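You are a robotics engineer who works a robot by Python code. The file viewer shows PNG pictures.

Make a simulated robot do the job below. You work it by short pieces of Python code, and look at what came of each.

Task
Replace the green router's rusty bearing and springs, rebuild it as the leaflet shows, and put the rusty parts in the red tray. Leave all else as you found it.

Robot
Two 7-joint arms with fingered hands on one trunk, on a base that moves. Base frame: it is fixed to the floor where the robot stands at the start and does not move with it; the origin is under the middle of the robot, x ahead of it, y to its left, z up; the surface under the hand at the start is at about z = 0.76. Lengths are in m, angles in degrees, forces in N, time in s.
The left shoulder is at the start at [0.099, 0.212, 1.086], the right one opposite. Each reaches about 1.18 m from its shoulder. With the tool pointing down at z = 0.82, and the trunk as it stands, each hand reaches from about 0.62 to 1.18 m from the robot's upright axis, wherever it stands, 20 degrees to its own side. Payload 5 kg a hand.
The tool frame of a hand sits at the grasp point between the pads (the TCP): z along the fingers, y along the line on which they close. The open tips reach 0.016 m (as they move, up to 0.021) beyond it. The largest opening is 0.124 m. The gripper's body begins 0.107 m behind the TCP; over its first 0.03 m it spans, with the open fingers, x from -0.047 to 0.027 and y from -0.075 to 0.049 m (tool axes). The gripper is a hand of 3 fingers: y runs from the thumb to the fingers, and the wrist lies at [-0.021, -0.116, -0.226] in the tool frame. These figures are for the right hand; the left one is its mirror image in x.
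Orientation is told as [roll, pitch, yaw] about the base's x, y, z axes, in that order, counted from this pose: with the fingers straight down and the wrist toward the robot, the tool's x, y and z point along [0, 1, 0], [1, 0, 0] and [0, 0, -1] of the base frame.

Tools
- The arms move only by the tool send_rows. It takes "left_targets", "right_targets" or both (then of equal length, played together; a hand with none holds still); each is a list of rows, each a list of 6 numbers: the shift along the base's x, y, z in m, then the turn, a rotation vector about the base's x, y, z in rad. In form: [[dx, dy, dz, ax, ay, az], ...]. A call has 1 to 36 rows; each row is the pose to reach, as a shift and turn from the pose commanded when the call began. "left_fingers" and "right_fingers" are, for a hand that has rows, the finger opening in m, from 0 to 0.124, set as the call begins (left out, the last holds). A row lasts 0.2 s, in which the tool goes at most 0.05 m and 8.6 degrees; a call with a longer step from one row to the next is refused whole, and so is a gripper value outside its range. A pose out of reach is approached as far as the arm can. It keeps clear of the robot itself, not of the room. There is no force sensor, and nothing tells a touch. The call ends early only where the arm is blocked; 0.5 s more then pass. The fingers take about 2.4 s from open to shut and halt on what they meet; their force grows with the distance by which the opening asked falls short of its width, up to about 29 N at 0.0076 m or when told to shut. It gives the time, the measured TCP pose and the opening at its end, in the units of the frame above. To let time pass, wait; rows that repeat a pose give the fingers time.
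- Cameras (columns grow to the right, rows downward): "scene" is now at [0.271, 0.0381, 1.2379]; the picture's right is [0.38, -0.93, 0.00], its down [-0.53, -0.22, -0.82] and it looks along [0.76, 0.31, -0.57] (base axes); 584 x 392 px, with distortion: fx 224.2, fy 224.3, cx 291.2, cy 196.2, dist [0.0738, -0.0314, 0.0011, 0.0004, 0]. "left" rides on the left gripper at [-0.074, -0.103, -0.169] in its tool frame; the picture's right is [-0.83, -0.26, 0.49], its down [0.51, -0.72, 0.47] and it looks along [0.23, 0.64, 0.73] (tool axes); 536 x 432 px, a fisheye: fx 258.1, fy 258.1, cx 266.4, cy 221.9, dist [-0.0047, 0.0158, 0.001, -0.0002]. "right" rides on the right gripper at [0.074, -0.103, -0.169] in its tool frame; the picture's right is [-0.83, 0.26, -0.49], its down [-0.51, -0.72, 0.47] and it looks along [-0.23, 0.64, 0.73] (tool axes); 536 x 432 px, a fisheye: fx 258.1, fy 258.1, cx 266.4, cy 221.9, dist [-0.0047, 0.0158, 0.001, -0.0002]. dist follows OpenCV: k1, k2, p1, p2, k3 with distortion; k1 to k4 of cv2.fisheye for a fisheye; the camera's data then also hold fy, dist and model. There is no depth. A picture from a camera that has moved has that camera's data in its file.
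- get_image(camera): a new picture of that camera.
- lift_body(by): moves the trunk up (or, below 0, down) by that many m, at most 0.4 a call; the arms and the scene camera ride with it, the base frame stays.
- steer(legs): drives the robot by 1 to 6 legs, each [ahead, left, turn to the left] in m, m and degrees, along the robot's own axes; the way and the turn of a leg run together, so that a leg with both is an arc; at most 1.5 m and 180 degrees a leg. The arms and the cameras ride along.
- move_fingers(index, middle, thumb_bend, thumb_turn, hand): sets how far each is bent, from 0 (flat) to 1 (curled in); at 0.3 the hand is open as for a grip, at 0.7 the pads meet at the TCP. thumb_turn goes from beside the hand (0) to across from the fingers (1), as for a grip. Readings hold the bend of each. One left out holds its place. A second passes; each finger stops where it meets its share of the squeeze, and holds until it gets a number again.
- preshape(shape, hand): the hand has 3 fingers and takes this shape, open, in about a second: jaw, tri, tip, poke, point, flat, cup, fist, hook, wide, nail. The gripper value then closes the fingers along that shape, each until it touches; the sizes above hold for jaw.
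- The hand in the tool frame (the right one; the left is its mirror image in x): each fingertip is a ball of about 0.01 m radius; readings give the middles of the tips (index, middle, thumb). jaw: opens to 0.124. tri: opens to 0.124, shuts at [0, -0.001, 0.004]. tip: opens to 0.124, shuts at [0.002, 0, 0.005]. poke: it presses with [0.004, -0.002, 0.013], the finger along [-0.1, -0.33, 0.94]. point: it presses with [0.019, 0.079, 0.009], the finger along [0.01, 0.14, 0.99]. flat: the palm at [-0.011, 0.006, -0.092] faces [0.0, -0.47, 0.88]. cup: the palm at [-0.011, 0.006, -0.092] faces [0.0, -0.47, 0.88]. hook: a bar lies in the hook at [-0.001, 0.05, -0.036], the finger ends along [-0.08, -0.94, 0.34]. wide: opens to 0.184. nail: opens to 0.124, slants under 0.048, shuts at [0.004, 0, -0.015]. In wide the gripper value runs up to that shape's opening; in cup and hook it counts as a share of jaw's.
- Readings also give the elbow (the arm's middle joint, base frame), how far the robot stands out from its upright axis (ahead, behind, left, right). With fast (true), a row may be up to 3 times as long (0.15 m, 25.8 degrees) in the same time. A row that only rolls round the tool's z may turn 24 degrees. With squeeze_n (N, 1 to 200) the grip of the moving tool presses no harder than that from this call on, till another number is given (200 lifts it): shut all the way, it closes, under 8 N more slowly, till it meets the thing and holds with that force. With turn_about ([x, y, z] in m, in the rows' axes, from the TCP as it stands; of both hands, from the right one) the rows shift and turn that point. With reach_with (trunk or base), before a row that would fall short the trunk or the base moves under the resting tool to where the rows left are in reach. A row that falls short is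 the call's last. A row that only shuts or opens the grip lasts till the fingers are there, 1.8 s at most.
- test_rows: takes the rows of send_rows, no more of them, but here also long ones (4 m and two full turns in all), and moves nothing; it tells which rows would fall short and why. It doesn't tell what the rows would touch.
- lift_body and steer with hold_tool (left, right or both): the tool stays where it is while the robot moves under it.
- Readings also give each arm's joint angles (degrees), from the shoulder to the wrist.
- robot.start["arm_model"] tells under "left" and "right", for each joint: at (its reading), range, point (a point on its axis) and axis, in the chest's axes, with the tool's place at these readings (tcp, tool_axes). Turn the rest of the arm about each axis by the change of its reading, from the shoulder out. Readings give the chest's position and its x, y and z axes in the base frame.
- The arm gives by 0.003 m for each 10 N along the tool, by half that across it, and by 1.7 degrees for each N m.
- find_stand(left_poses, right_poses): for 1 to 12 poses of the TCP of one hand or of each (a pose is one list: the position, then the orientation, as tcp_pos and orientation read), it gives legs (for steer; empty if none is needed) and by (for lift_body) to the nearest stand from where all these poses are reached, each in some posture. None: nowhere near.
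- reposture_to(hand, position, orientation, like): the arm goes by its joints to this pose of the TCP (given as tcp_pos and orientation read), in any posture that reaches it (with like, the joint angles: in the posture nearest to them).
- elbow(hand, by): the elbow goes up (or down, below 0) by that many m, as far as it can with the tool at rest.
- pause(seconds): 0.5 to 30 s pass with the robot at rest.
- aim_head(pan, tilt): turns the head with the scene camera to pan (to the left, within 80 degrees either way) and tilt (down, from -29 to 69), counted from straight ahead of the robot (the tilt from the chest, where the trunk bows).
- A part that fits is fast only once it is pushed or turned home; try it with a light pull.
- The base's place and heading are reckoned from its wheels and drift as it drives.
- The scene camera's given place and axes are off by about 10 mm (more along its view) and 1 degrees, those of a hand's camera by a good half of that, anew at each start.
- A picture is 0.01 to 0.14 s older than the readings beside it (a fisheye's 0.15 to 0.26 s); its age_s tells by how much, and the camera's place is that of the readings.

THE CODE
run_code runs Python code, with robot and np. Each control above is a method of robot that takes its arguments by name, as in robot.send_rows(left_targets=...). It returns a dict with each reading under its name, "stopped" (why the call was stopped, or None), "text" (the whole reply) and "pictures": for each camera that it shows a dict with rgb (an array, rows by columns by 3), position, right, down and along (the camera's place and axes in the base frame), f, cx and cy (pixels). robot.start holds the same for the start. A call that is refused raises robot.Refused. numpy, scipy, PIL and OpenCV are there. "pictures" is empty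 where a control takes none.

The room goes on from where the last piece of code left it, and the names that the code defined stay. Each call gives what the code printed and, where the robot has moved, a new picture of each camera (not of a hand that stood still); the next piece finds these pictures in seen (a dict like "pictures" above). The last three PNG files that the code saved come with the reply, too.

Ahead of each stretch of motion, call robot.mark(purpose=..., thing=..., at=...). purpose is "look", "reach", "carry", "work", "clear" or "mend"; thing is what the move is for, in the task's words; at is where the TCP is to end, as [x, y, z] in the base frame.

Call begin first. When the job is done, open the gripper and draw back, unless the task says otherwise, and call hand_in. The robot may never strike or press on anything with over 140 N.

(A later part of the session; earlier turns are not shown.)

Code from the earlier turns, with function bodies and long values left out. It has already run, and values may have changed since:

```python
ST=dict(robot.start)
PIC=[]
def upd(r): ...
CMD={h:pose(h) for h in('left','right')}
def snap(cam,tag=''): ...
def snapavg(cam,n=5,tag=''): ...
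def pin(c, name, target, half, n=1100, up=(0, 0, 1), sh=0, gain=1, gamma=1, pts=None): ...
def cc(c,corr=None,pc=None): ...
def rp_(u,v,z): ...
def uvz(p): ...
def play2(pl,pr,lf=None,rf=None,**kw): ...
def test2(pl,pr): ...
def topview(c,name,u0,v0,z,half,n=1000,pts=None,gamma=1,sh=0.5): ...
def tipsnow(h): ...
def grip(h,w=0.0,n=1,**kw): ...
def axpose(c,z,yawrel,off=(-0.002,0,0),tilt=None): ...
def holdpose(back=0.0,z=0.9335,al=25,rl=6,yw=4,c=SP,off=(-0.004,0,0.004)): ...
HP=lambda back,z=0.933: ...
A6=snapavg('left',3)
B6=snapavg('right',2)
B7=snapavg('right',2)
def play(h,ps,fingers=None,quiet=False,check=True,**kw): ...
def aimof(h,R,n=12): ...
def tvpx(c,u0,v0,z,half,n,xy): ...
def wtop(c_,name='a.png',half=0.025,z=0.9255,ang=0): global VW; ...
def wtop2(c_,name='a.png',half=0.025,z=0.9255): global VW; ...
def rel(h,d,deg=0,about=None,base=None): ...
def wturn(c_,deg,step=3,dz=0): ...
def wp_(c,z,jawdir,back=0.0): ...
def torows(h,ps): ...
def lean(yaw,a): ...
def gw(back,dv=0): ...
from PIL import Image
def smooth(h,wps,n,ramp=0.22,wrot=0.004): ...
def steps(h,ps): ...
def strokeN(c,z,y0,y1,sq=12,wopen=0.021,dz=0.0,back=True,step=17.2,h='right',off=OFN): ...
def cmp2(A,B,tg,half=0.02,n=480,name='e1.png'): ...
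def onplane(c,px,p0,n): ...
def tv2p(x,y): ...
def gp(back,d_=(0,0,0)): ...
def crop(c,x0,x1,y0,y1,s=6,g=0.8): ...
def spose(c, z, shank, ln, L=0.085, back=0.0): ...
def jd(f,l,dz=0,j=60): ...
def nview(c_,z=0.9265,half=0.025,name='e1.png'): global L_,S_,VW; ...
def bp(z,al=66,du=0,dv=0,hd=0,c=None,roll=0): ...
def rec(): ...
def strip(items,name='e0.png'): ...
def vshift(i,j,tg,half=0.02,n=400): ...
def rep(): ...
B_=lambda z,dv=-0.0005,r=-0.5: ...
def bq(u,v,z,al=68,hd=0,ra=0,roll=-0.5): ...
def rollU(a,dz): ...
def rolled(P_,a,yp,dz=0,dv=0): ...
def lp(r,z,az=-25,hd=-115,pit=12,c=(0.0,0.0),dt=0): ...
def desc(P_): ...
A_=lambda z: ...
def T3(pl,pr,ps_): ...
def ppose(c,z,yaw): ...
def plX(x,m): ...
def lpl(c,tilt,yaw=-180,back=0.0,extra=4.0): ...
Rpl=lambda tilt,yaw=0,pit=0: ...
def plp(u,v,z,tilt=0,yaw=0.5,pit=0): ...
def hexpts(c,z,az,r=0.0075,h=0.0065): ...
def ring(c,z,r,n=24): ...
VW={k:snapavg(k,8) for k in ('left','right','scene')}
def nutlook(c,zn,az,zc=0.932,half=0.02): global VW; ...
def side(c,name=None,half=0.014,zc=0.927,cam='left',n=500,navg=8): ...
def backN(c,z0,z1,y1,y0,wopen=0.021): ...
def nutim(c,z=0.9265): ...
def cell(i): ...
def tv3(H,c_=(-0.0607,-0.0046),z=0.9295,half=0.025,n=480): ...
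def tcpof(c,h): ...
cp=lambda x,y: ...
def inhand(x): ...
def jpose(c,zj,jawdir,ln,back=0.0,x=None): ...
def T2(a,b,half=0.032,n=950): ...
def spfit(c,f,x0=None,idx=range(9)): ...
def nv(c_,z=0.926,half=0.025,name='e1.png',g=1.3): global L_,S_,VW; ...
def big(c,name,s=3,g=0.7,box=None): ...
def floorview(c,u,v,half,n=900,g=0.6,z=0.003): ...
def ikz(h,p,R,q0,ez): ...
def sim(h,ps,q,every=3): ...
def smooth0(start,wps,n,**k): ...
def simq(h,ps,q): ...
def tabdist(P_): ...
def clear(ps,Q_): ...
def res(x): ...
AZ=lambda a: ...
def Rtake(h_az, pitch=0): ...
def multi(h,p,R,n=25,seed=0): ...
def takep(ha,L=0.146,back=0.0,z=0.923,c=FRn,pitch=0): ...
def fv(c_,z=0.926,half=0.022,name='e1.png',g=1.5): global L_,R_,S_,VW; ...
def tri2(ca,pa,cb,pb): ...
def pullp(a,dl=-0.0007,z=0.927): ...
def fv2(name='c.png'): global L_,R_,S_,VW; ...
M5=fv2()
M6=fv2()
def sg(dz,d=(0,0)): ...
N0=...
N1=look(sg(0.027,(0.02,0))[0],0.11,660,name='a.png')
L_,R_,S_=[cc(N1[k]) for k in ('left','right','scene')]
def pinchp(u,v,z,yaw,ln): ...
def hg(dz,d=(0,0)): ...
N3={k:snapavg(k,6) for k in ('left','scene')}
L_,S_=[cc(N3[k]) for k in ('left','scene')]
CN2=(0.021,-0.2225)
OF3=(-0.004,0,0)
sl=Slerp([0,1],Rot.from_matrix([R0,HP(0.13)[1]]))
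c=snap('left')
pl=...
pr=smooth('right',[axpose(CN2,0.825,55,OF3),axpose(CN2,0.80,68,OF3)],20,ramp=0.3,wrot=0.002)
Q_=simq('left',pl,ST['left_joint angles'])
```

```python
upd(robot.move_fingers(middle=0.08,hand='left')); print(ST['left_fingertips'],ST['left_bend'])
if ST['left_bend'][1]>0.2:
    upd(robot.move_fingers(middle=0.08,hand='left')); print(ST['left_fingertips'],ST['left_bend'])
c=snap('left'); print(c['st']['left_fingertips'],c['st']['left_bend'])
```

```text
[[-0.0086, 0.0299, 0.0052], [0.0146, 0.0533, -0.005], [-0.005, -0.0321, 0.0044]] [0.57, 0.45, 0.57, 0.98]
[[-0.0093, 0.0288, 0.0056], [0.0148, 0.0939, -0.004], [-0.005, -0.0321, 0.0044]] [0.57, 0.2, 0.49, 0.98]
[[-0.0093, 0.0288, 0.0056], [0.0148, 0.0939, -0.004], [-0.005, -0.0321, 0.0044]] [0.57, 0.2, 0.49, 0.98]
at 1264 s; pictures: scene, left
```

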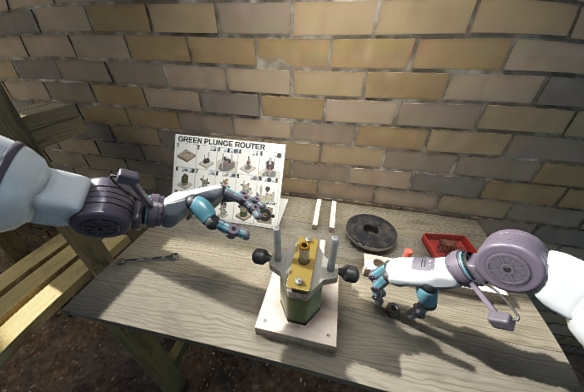

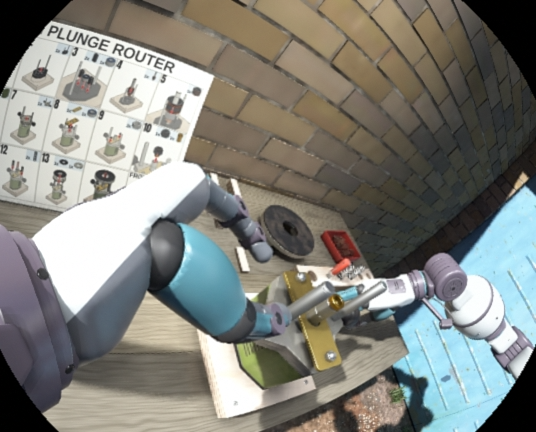

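```python
Lc=snapavg('left',6); Rn=cc(snapavg('right',8))
ims=[topview(cc(c),None,0.001,0.001,0.967,0.016,480,gamma=1.0) for c in (N0['left'],N1['left'],M6['left'],Lc)]
ims2=[topview(cc(c),None,0.001,0.001,0.967,0.016,480,gamma=1.0) for c in (M6['right'],M5['right'],snapavg('scene',8))]+[topview(Rn,None,0.021,-0.222,0.781,0.022,480,gamma=0.6)]
Image.fromarray(np.vstack([np.hstack(ims),np.hstack(ims2)])).save('a.png')
```

```text
at 1264 s; pictures: a.png
```

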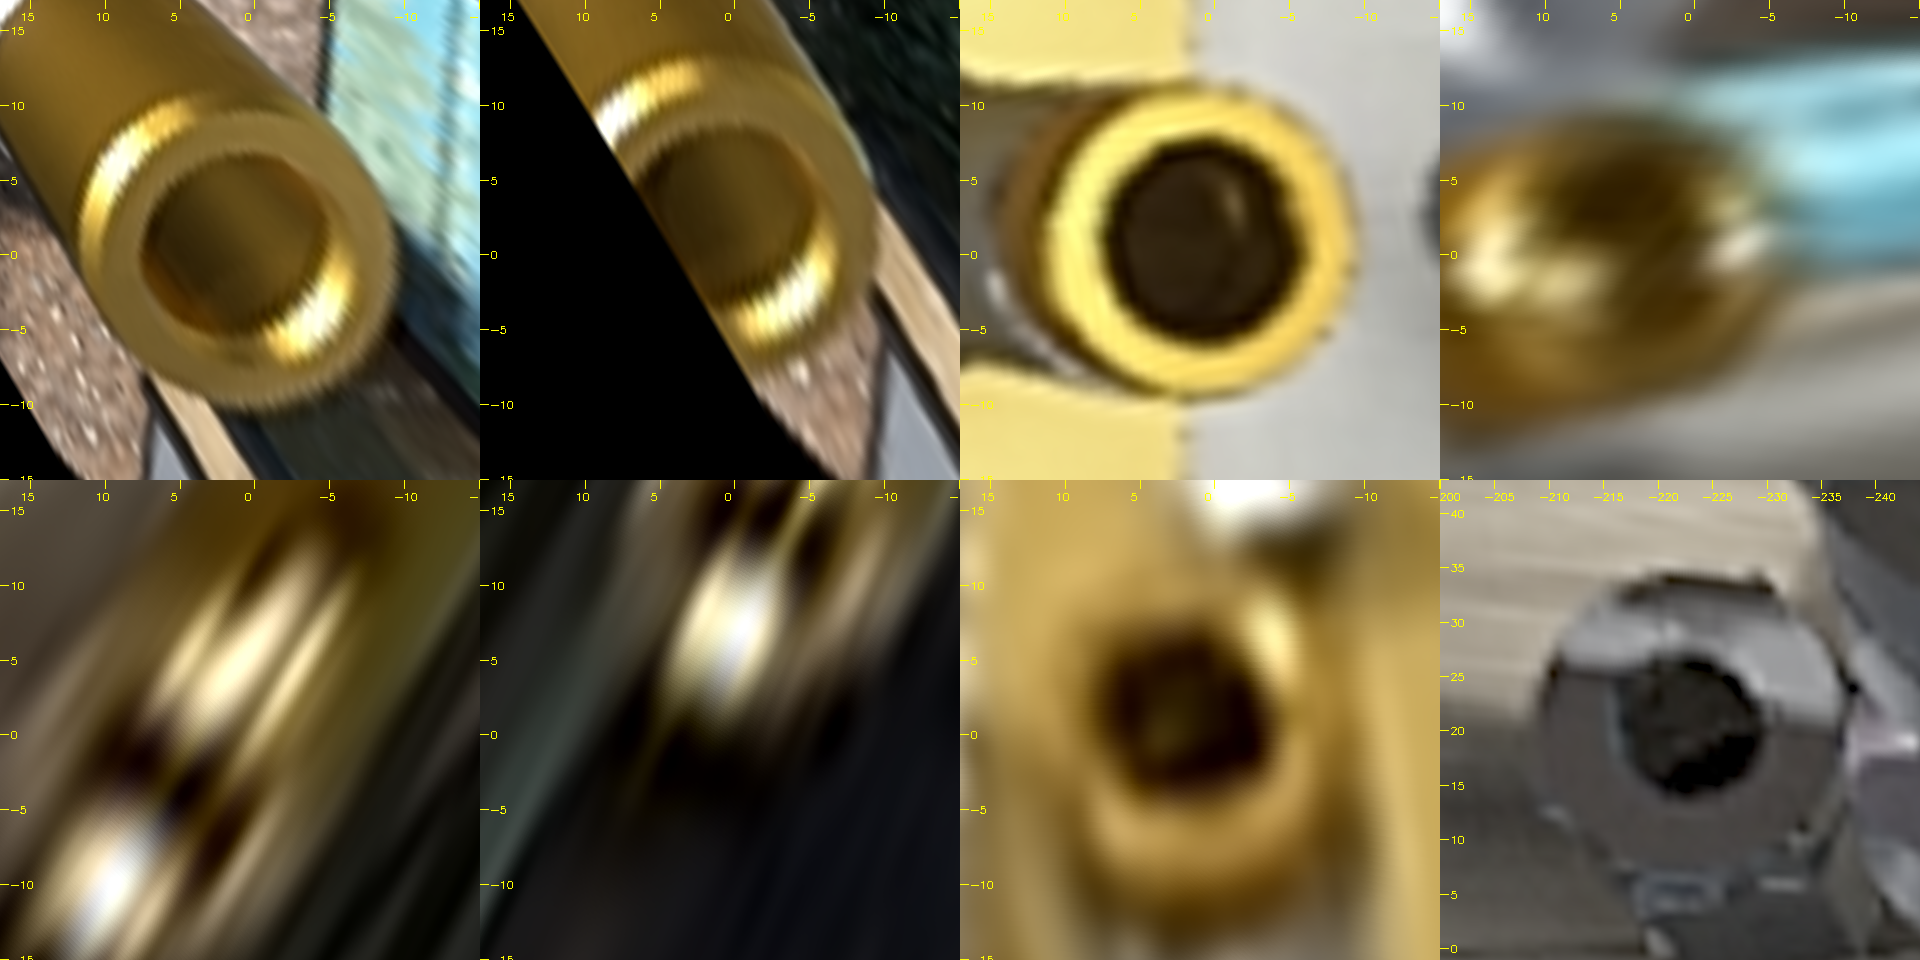

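```python
HP2=lambda back,z=0.933: holdpose(back,z=z,yw=6,rl=4,off=(-0.006,0,0.0045),c=(0.001,0.0008))
CN2=(0.0205,-0.2228)
pl=smooth('left',[HP2(0.09),HP2(0.05),HP2(0.028,0.926),HP2(0,0.932)],15,ramp=0.3,wrot=0.003)
pr=smooth('right',[axpose(CN2,0.777,68,OF3)],15,ramp=0.3)
Q_=simq('left',pl,ST['left_joint angles']); print(steps('left',pl),np.abs(np.diff(Q_[:,:7],axis=0)).max(),Q_[-1].round(0))
robot.mark(purpose='reach',thing='collet nut',at=[float(x) for x in pr[-1][0]])
if test2(pl,pr):
    play2(pl,pr); print(ST['left_fingertips'],ST['left_bend'],[uvz(t).round(4) for t in tipsnow('left')])
    O0={k:snapavg(k,5) for k in ('left','scene','right')}
    Image.fromarray(np.hstack([pin(cc(O0['left']),None,rp_(0,0.005,0.94),0.05,660,sh=0.6,gamma=0.7,pts=tipsnow('left')),pin(cc(O0['scene']),None,rp_(0,0.005,0.94),0.06,660,sh=0.6,gamma=0.8,pts=tipsnow('left')),pin(cc(O0['right']),None,rp_(*CN2,0.775),0.04,660,sh=0.6,gamma=0.6,pts=tipsnow('right'))])).save('a.png')
```

```text
(np.float64(0.013), np.float64(0.0)) 8.348229520415302 [ 53.  81. -43. 138.  36. -16. 112.   0.]
15 every row is in reach
left fingertips at the last pose, as now bent (base frame): [[0.587, 0.143, 0.933], [0.648, 0.168, 0.911], [0.526, 0.139, 0.933]]
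right fingertips at the last pose, as now bent (base frame): [[0.613, -0.039, 0.773], [0.637, -0.043, 0.773], [0.609, -0.108, 0.774]]
left [0.556, 0.1477, 0.9281] [-64.7, 3.5, 6.2] w 0.0468 q [55.4, 82.0, -45.7, 138.2, 35.0, -16.1, 113.0] elb [0.1457, 0.6844, 1.0886] t 1267.7  
right [0.6167, -0.0732, 0.7781] [-0.1, -0.3, 78.7] w 0.0455 q [98.7, 52.1, -82.7, 115.3, 84.5, -50.4, -20.4] elb [0.3794, -0.5663, 1.0475] t 1267.7  
[[-0.0093, 0.0288, 0.0056], [0.0158, 0.1178, -0.0129], [-0.005, -0.0321, 0.0044]] [0.57, 0.08, 0.47, 0.98] [array([ 0.0287, -0.004 ,  0.9323]), array([0.1185, 0.0166, 0.9122]), array([-0.0319,  0.0036,  0.9327])]
at 1268 s; pictures: scene, right, left, a.png
```

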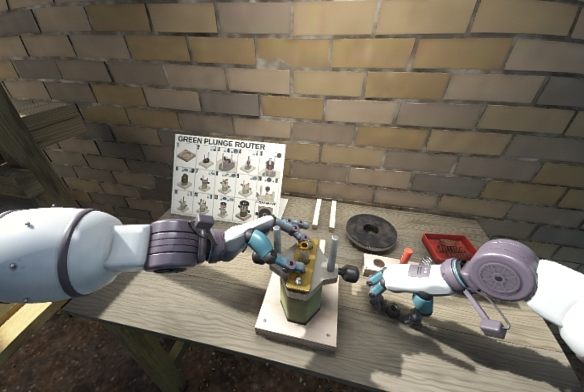

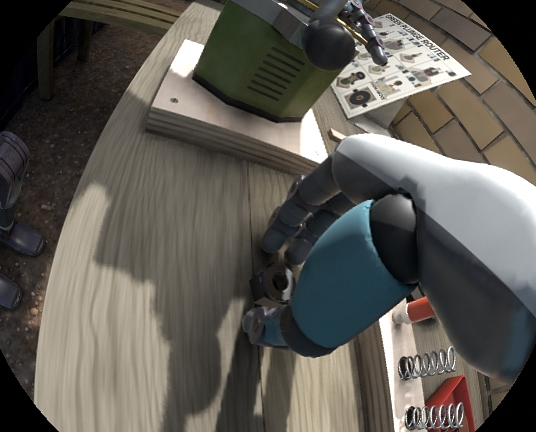

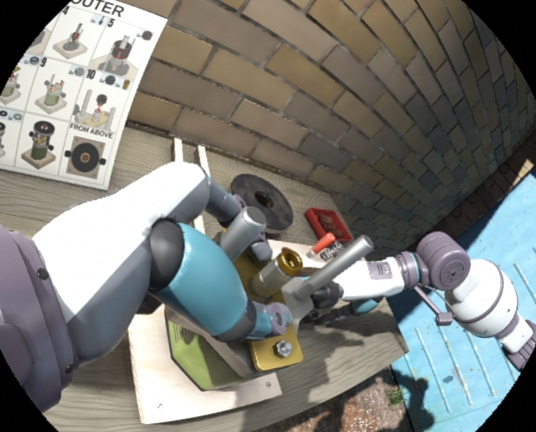

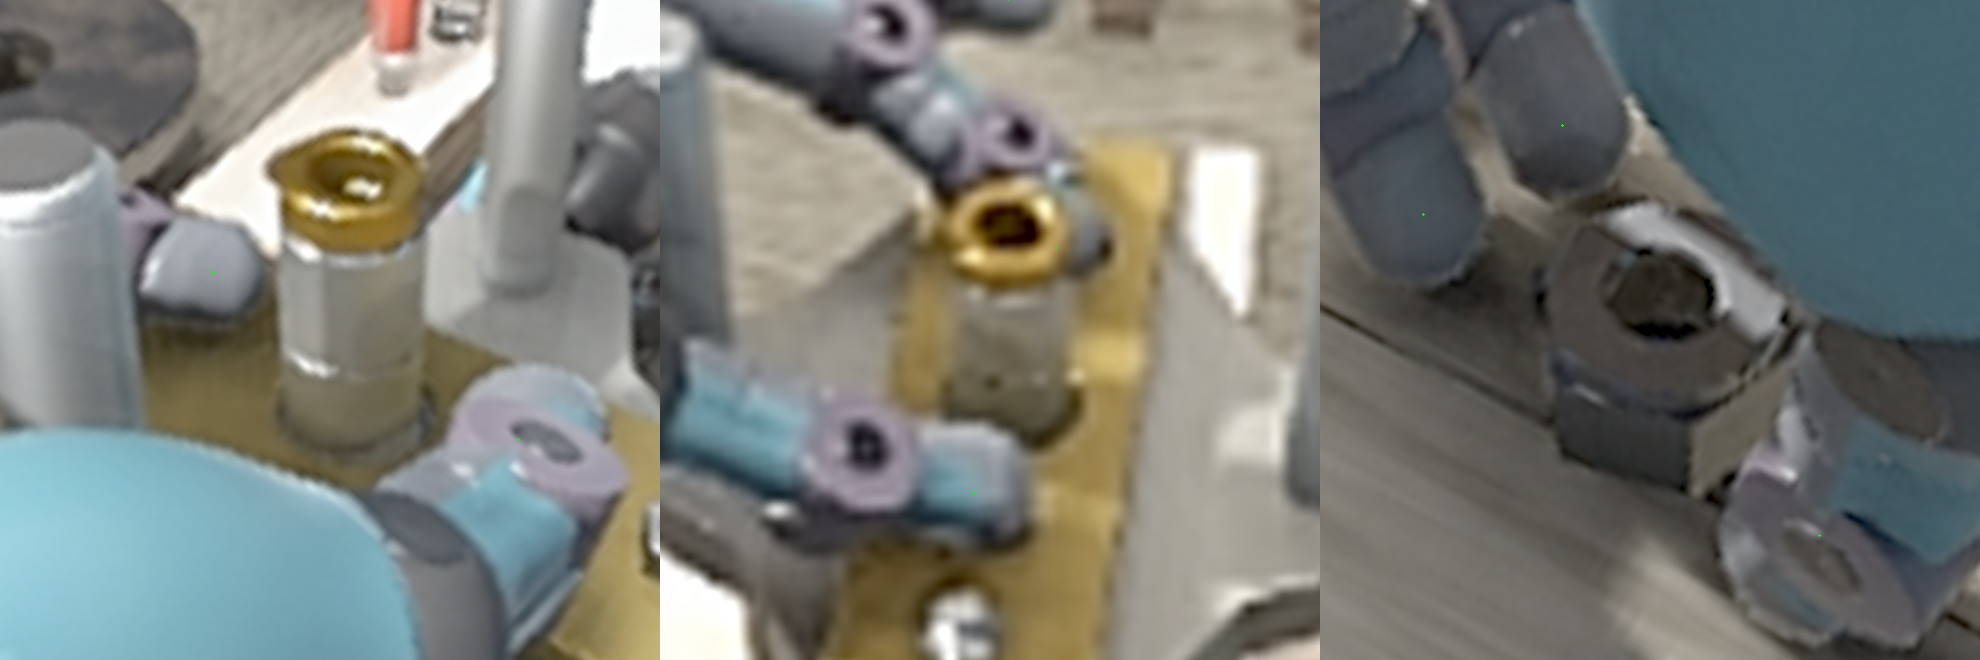

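```python
robot.mark(purpose='reach',thing='spindle',at=[float(x) for x in CMD['left'][0]])
upd(robot.move_fingers(index=0.8,thumb_bend=0.8,hand='left')); print(ST['left_fingertips'],ST['left_bend'])
robot.mark(purpose='reach',thing='collet nut',at=[float(x) for x in CMD['right'][0]])
grip('right',0,squeeze_n=16); print(ST['left_fingertips'],ST['left_bend'])
O1={k:snapavg(k,5) for k in ('left','scene','right')}
Image.fromarray(np.hstack([pin(cc(O1['left']),None,rp_(0,0.005,0.94),0.05,660,sh=0.6,gamma=0.7,pts=tipsnow('left')),pin(cc(O1['scene']),None,rp_(*CN2,0.78),0.05,660,sh=0.6,gamma=0.8),pin(cc(O1['right']),None,rp_(*CN2,0.775),0.04,660,sh=0.6,gamma=0.6,pts=tipsnow('right'))])).save('a.png')
```

```text
[[-0.0086, 0.0188, 0.0041], [0.0158, 0.1178, -0.0129], [-0.005, -0.0167, 0.0049]] [0.65, 0.08, 0.68, 0.99]
right [0.6145, -0.0736, 0.7789] [-0.1, -0.3, 78.7] w 0.0215 q [98.7, 52.1, -82.7, 115.3, 84.6, -50.4, -20.4] elb [0.3794, -0.5663, 1.0475] t 1270.4  
[[0.0083, 0.0143, 0.0036], [-0.0155, 0.02, 0.0048], [0.0004, -0.0159, 0.0023]] give [0.3 0.3 1.9]
[[-0.009, 0.0163, 0.0033], [0.0158, 0.1178, -0.0129], [-0.006, -0.0145, 0.0048]] [0.67, 0.08, 0.69, 0.99]
at 1270 s; pictures: scene, right, left, a.png
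```

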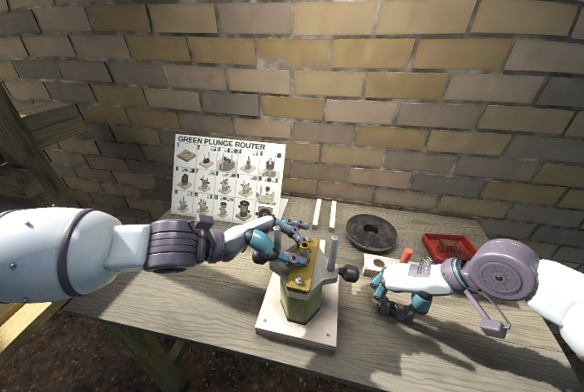

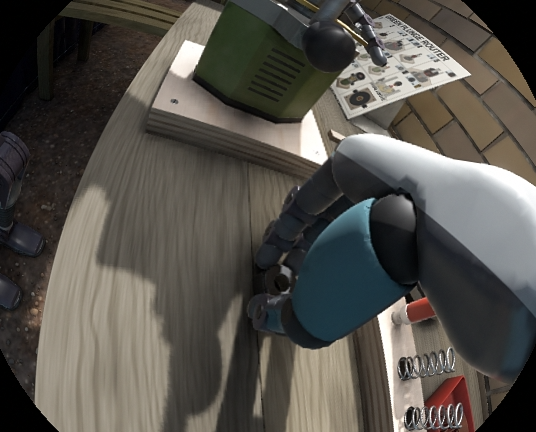

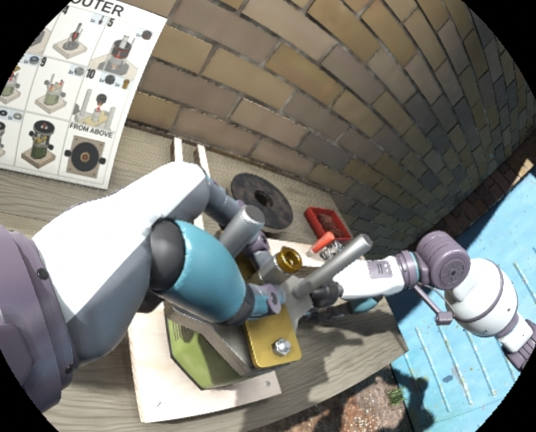

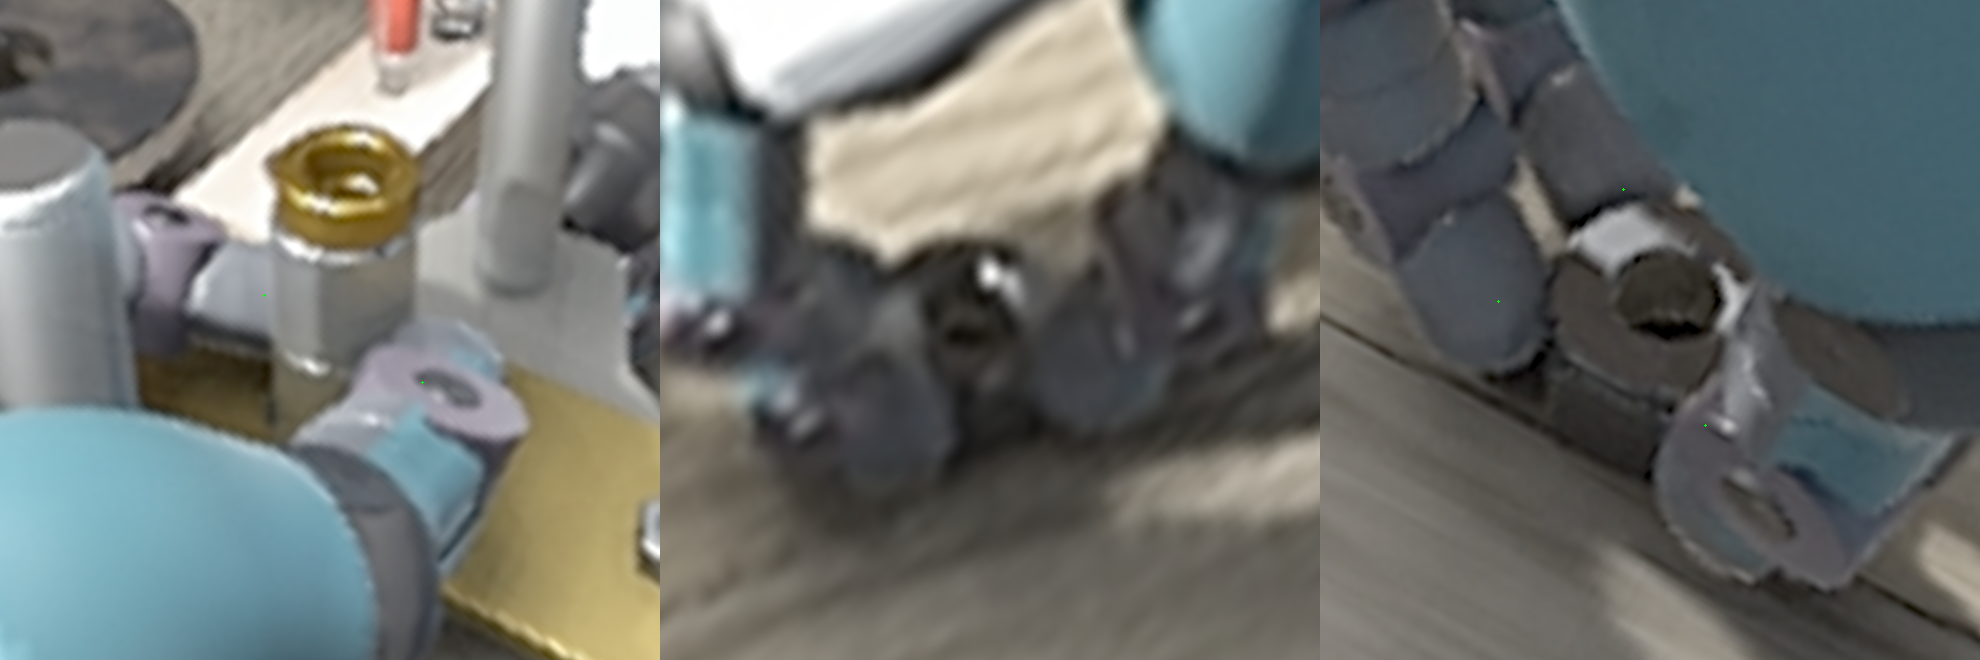

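```python
NC2=(0.0008,0.0008); OF4=(-0.004,0.001,0)
wr=[axpose(CN2,0.81,68,OF3),axpose((0.018,-0.205),0.93,64,OF3),axpose((0.008,-0.125),1.03,58,OF3),axpose((0.002,-0.045),1.045,55,OF4),axpose((0.001,-0.004),1.022,54,OF4),axpose(NC2,0.993,54,OF4)]
pr=smooth('right',wr,24,ramp=0.28,wrot=0.003); print(steps('right',pr))
for p,R in pr[8::2]: print(uvz(p).round(3))
robot.mark(purpose='carry',thing='collet nut',at=[float(x) for x in axpose(NC2,0.971,54,OF4)[0]])
play('right',pr); print(ST['right_fingertips'])
def cv_(name='a.png',z=0.972,half=0.03,g=0.65):
    global VW,L_,S_,R_
    VW={k:snapavg(k,6) for k in ('left','right','scene')}; L_,R_,S_=[cc(VW[k]) for k in ('left','right','scene')]
    Image.fromarray(np.hstack([pin(c,None,rp_(*NC2,z),half,660,sh=0.7,gamma=g) for c in (L_,R_,S_)])).save(name); return VW
O2=cv_()
```

```text
(np.float64(0.027), np.float64(1.1))
[ 0.015 -0.205  0.925]
[ 0.012 -0.186  0.969]
[ 0.008 -0.153  1.01 ]
[ 0.004 -0.116  1.033]
[-0.    -0.068  1.043]
[-0.002 -0.02   1.038]
[-0.003  0.     1.013]
[-0.003  0.002  0.995]
right [0.5538, 0.142, 0.994] [0.1, 0.2, 65.0] w 0.0001 q [118.1, 28.5, -80.0, 122.6, 73.5, -66.5, 31.5] elb [0.5193, -0.409, 1.1516] t 1275.6  
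[[0.0076, 0.007, 0.0047], [-0.0165, 0.0031, 0.0023], [-0.0005, -0.0025, 0.0008]]
at 1276 s; pictures: scene, right, a.png
```

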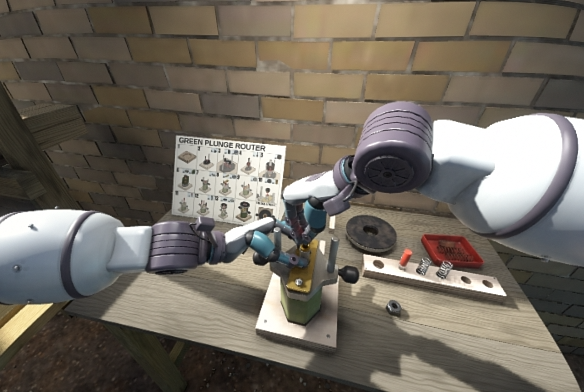

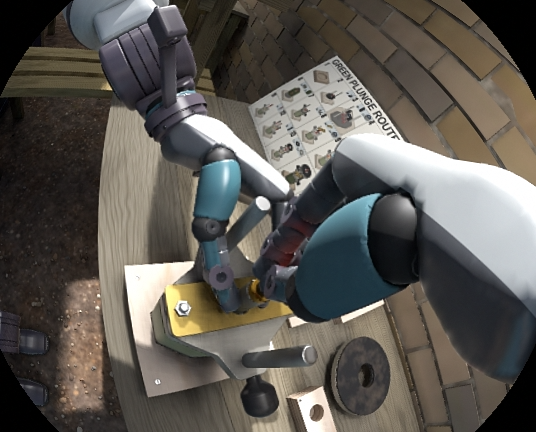

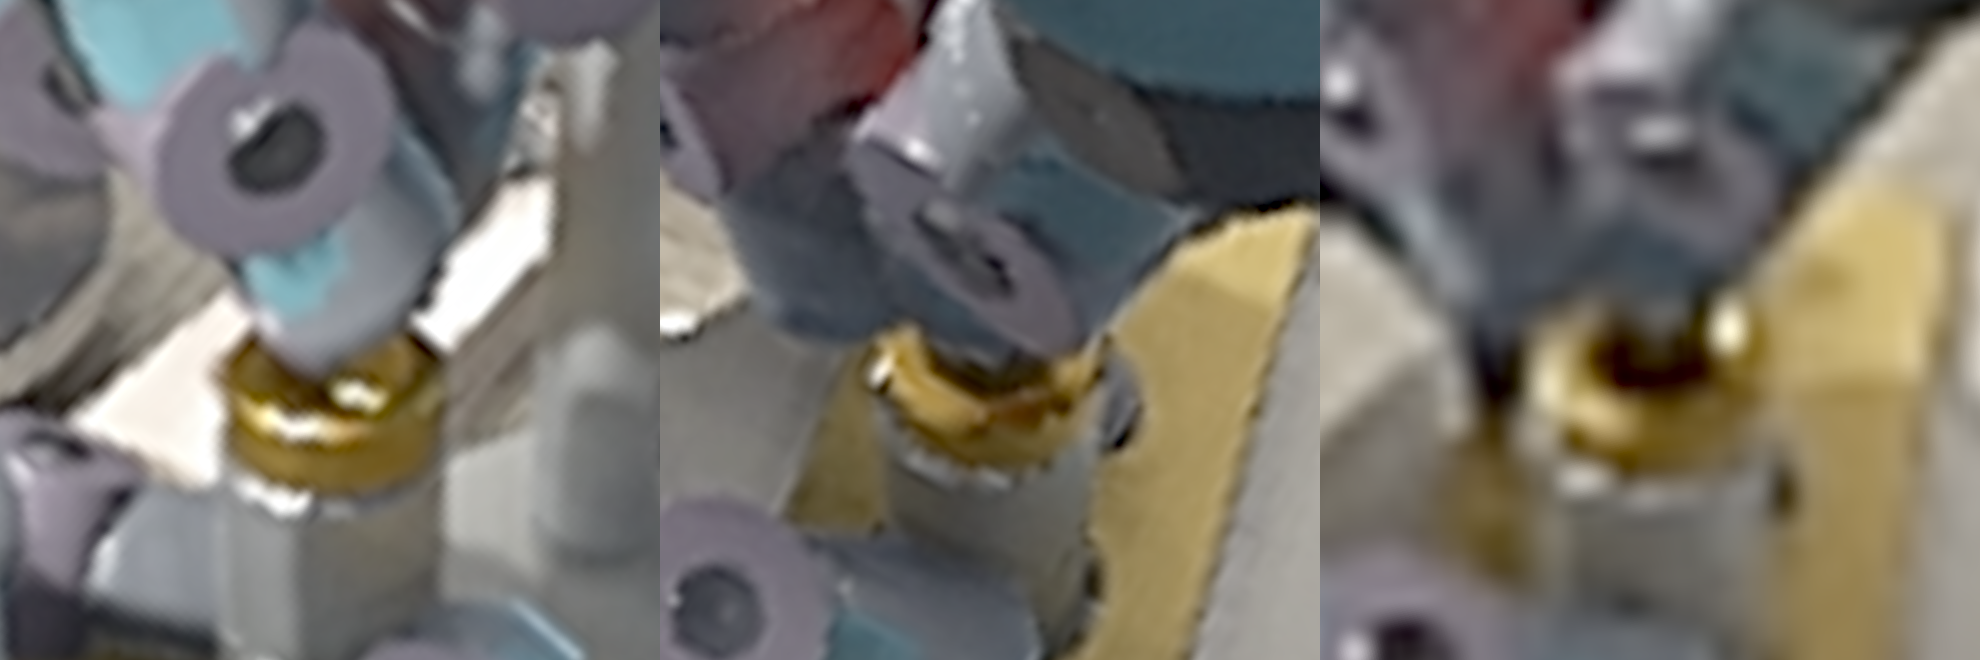

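```python
Sn=cc(snapavg('scene',12))
Image.fromarray(np.hstack([topview(cc(N3['scene']),None,0.021,-0.222,0.781,0.03,640,gamma=0.8,sh=1),topview(Sn,None,0.021,-0.222,0.781,0.03,640,gamma=0.8,sh=1),pin(cc(snapavg('left',8)),None,rp_(0.021,-0.222,0.775),0.04,640,sh=0.8,gamma=0.7)])).save('a.png')
Image.fromarray(np.hstack([pin(cc(c),None,np.array(c['st']['right_tcp_pos'])-[0,0,0.005],0.035,640,sh=0.7,gamma=0.55) for c in (B6,B7,O1['right'])])).save('b.png')
print(B6['st']['right_fingertips'],B6['st']['right_gripper_width'],B6['st']['right_bend'],O1['right']['st']['right_bend'],B7['st']['right_bend'])
pin(cc(A6),'c.png',np.array(A6['st']['right_tcp_pos'])-[0,0,0.01],0.035,800,sh=0.7,gamma=0.6);
```

```text
[[0.0096, 0.0176, 0.0053], [-0.0143, 0.0216, 0.004], [-0.0004, -0.0206, 0.0022]] 0.0221 [0.65, 0.63, 0.63, 1.0] [0.68, 0.63, 0.62, 1.0] [0.64, 0.63, 0.62, 1.0]
at 1276 s; pictures: a.png, b.png, c.png
```

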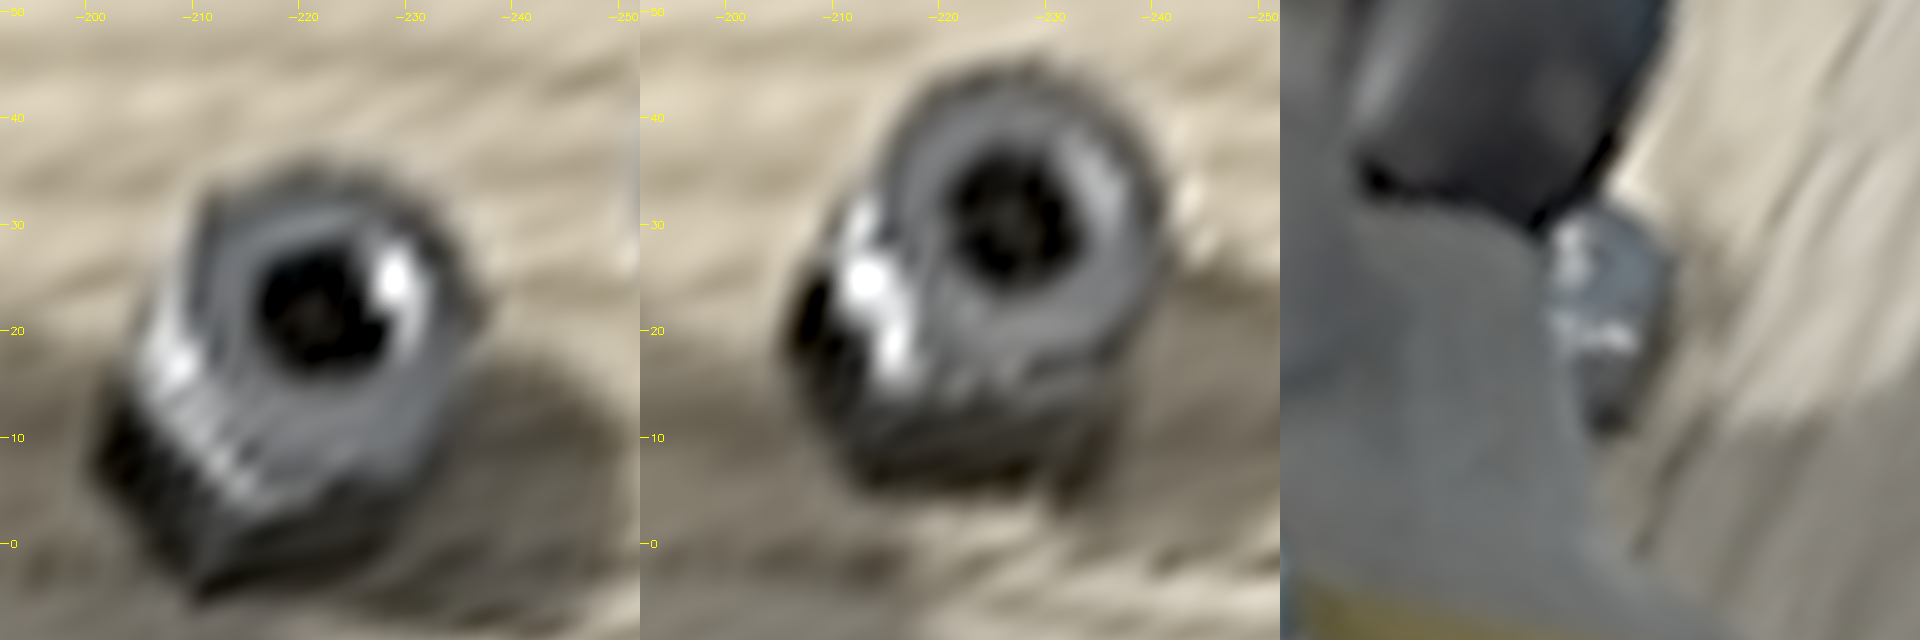

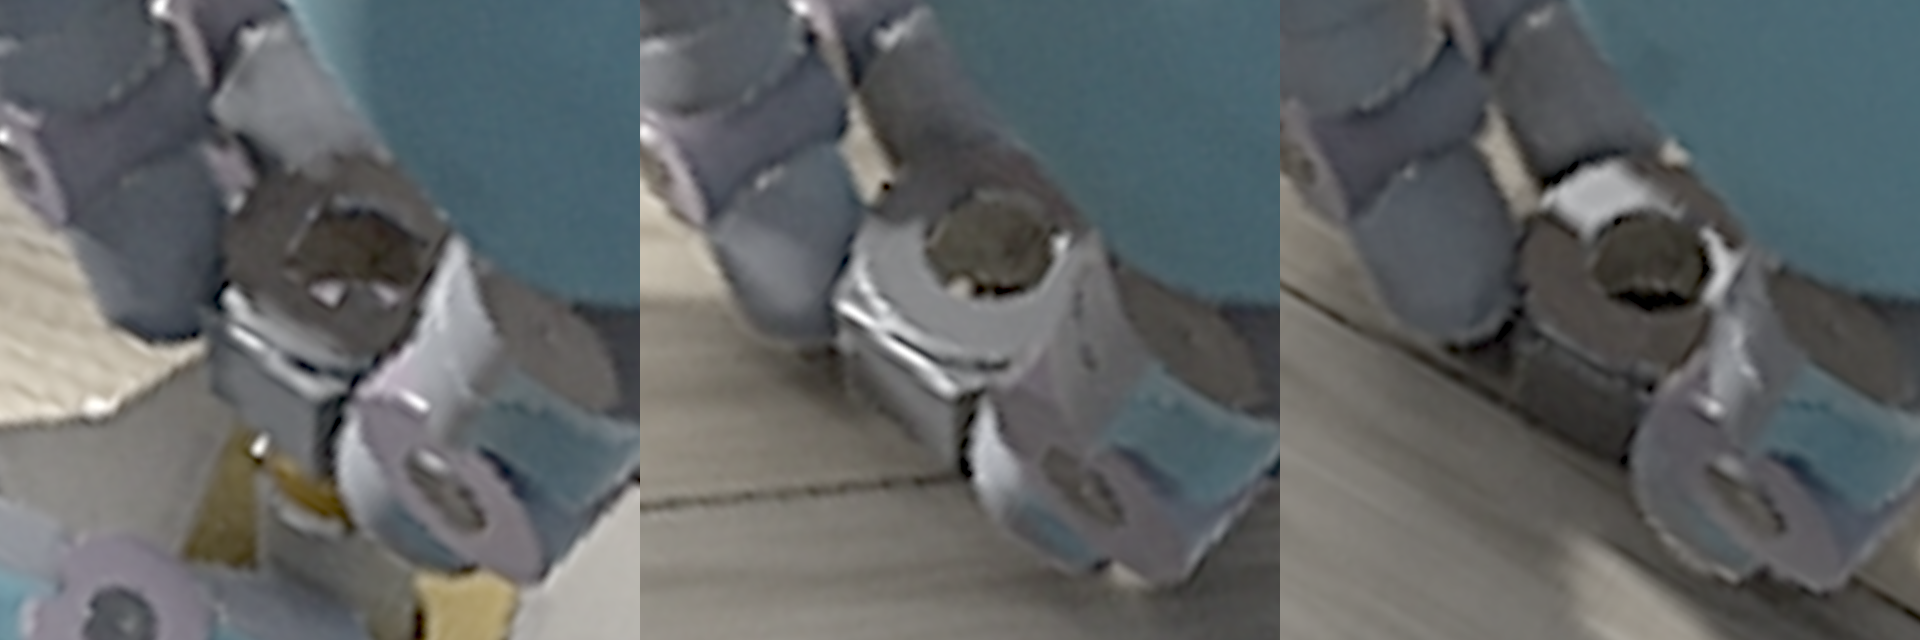

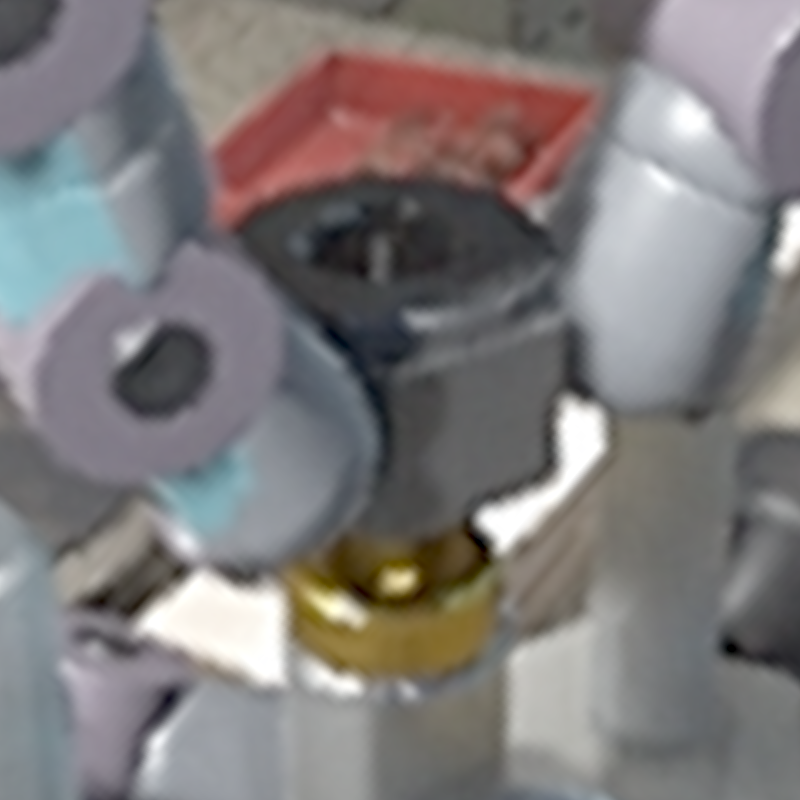

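```python
CN2=(0.0295,-0.2275); OF3=(-0.0025,0,0)
wr=[axpose((0.001,-0.004),1.022,52,OF4),axpose((0.002,-0.045),1.04,48,OF4),axpose((0.010,-0.125),1.025,42,OF3),axpose((0.025,-0.21),0.92,34,OF3),axpose(CN2,0.84,30,OF3),axpose(CN2,0.803,30,OF3)]
pr=smooth('right',wr,21,ramp=0.25,wrot=0.003); print(steps('right',pr))
robot.mark(purpose='mend',thing='collet nut',at=[float(x) for x in axpose(CN2,0.776,30,OF3)[0]])
play('right',pr,fingers=0.048); print(ST['right_fingertips'])
Rn=cc(snapavg('right',8))
Image.fromarray(np.hstack([topview(Rn,None,*CN2,0.781,0.025,800,gamma=0.6),topview(Rn,None,*CN2,0.761,0.03,800,gamma=0.6)])).save('a.png')
```

```text
(np.float64(0.027), np.float64(2.1))
right [0.6275, -0.0747, 0.8031] [0.1, -0.3, 40.7] w 0.0459 q [100.7, 53.2, -85.8, 124.4, 50.8, -55.5, 38.1] elb [0.3809, -0.5726, 1.0651] t 1280.1  
[[0.0093, 0.0344, 0.0048], [-0.0155, 0.0341, 0.0054], [-0.0001, -0.0342, 0.004]]
at 1280 s; pictures: scene, right, a.png
```

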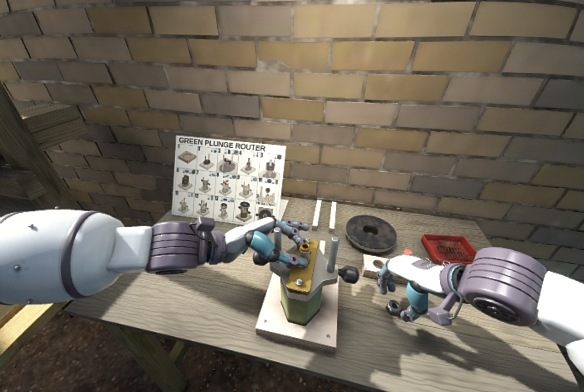

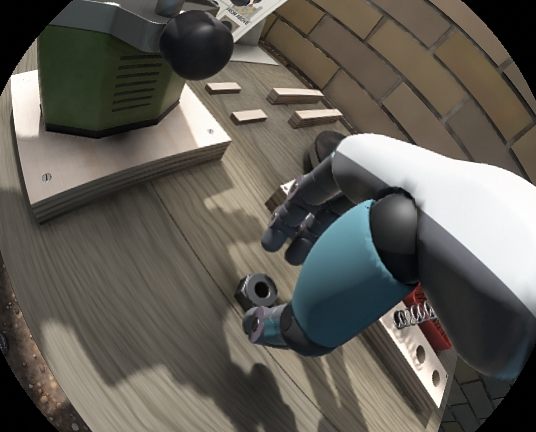

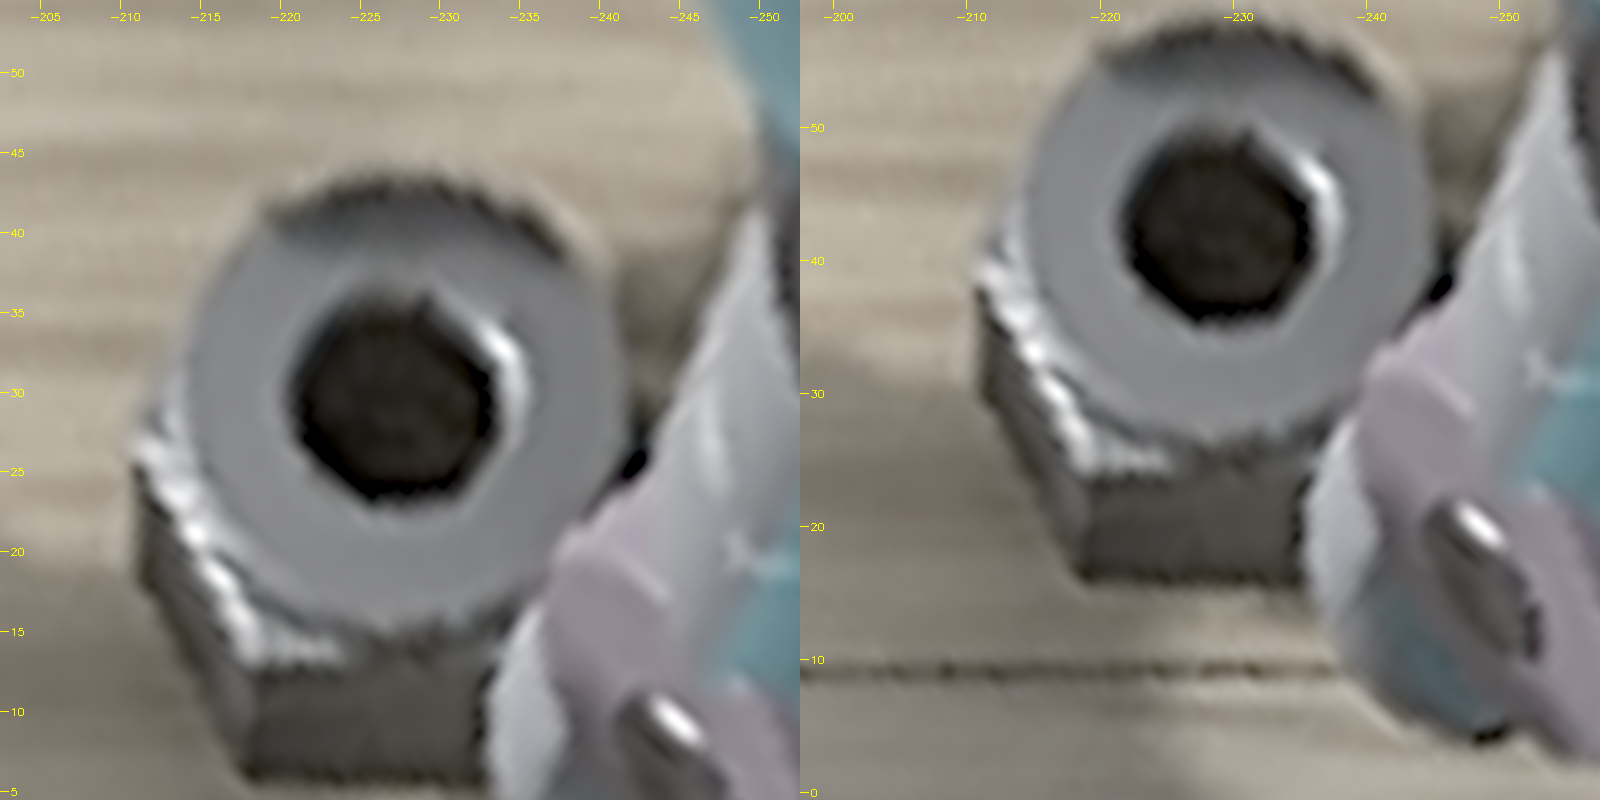

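```python
CN2=(0.029,-0.2275); OF3=(-0.003,0.0005,0)
play('right',smooth('right',[axpose(CN2,0.7758,25,OF3)],5,ramp=0.3),quiet=True)
grip('right',0,squeeze_n=18)
a=snapavg('right',3)
robot.mark(purpose='carry',thing='collet nut',at=[float(x) for x in axpose(NC2,0.971,54,OF4)[0]])
play('right',[axpose(CN2,z,25,OF3) for z in (0.778,0.784,0.794,0.806)]); print(ST['right_fingertips'])
b=snapavg('right',4); s=snapavg('scene',5)
Image.fromarray(np.hstack([pin(cc(c),None,np.array(c['st']['right_tcp_pos'])-[0,0,0.005],0.035,640,sh=0.7,gamma=0.55) for c in (a,b,s)])).save('b.png')
```

```text
right [0.6273, -0.0746, 0.7765] [0.2, -0.2, 35.9] w 0.0214 q [97.3, 52.4, -85.5, 124.1, 44.6, -57.0, 44.3] elb [0.3772, -0.569, 1.0414] t 1283.1  
[[0.0083, 0.0174, 0.004], [-0.0143, 0.0223, 0.0053], [-0.0001, -0.0209, 0.003]] give [2.1 1.  0.7]
right [0.6265, -0.0752, 0.8071] [0.2, -0.2, 35.9] w 0.0216 q [99.3, 52.8, -83.8, 125.7, 47.7, -59.3, 43.8] elb [0.3781, -0.5726, 1.0578] t 1284.3  
[[0.0083, 0.0174, 0.004], [-0.0143, 0.0223, 0.0053], [-0.0001, -0.0209, 0.003]]
at 1284 s; pictures: scene, right, b.png
```

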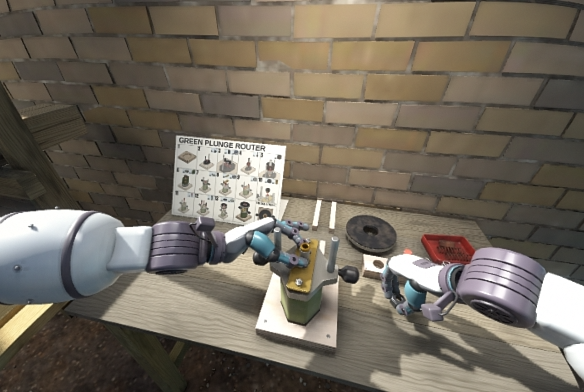

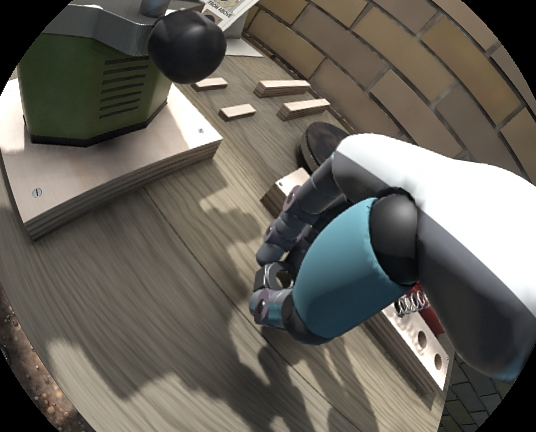

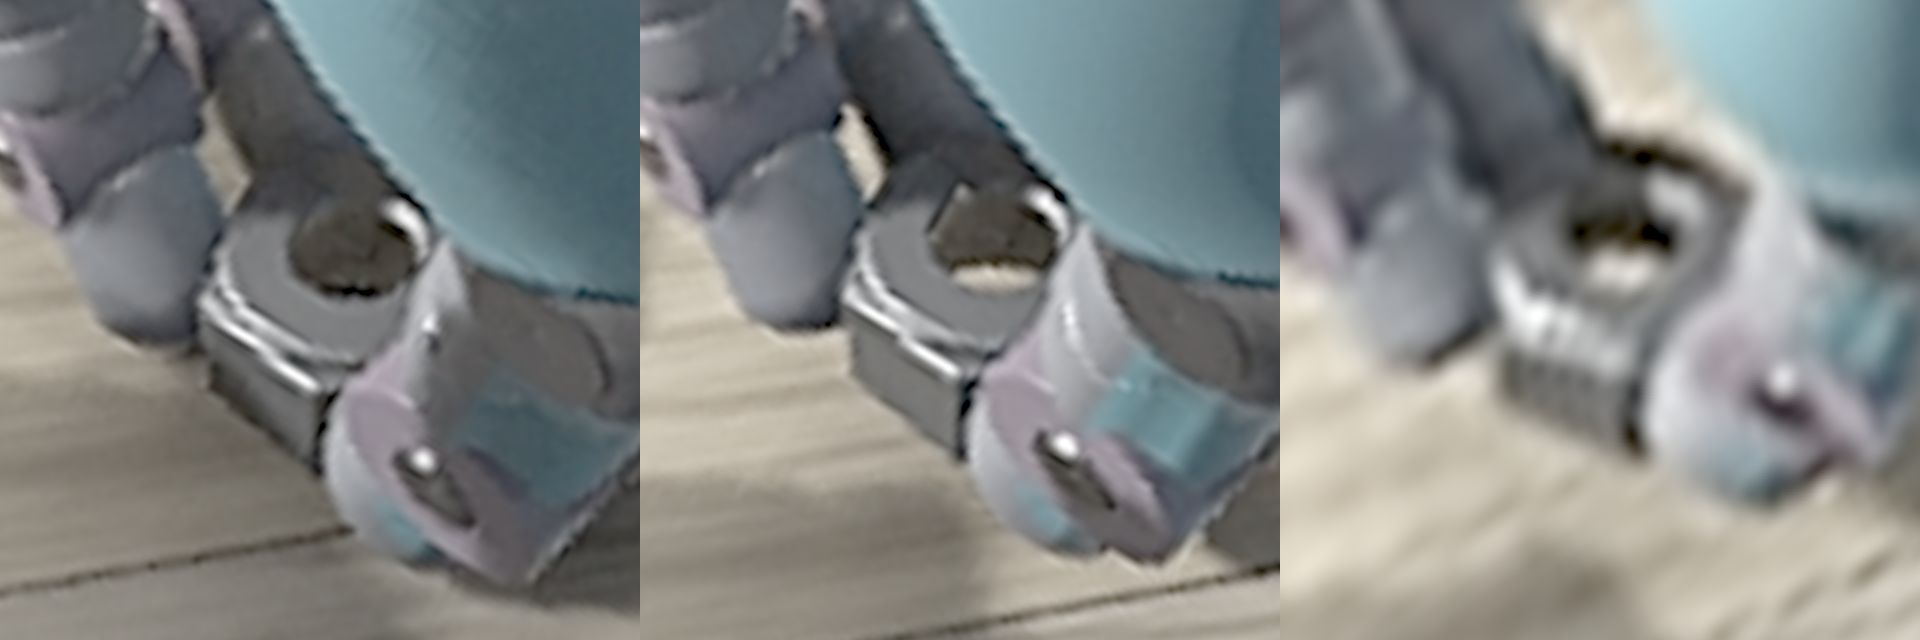

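```python
OF4=(-0.004,0.001,0)
wr=[axpose((0.025,-0.21),0.92,32,OF3),axpose((0.010,-0.125),1.03,42,OF3),axpose((0.002,-0.045),1.042,50,OF4),axpose((0.001,-0.004),1.02,54,OF4),axpose(NC2,0.989,54,OF4)]
pr=smooth('right',wr,22,ramp=0.28,wrot=0.003); print(steps('right',pr))
play('right',pr); print(ST['right_fingertips'])
O2=cv_()
```

```text
(np.float64(0.028), np.float64(2.4))
right [0.5543, 0.1439, 0.9901] [0.1, -0.4, 64.6] w 0.0218 q [116.4, 28.4, -79.2, 123.1, 71.8, -67.0, 32.0] elb [0.518, -0.4098, 1.1385] t 1289.0  
[[0.0083, 0.0174, 0.004], [-0.016, 0.0209, 0.004], [0.0016, -0.0216, 0.003]]
at 1289 s; pictures: scene, right, a.png
```

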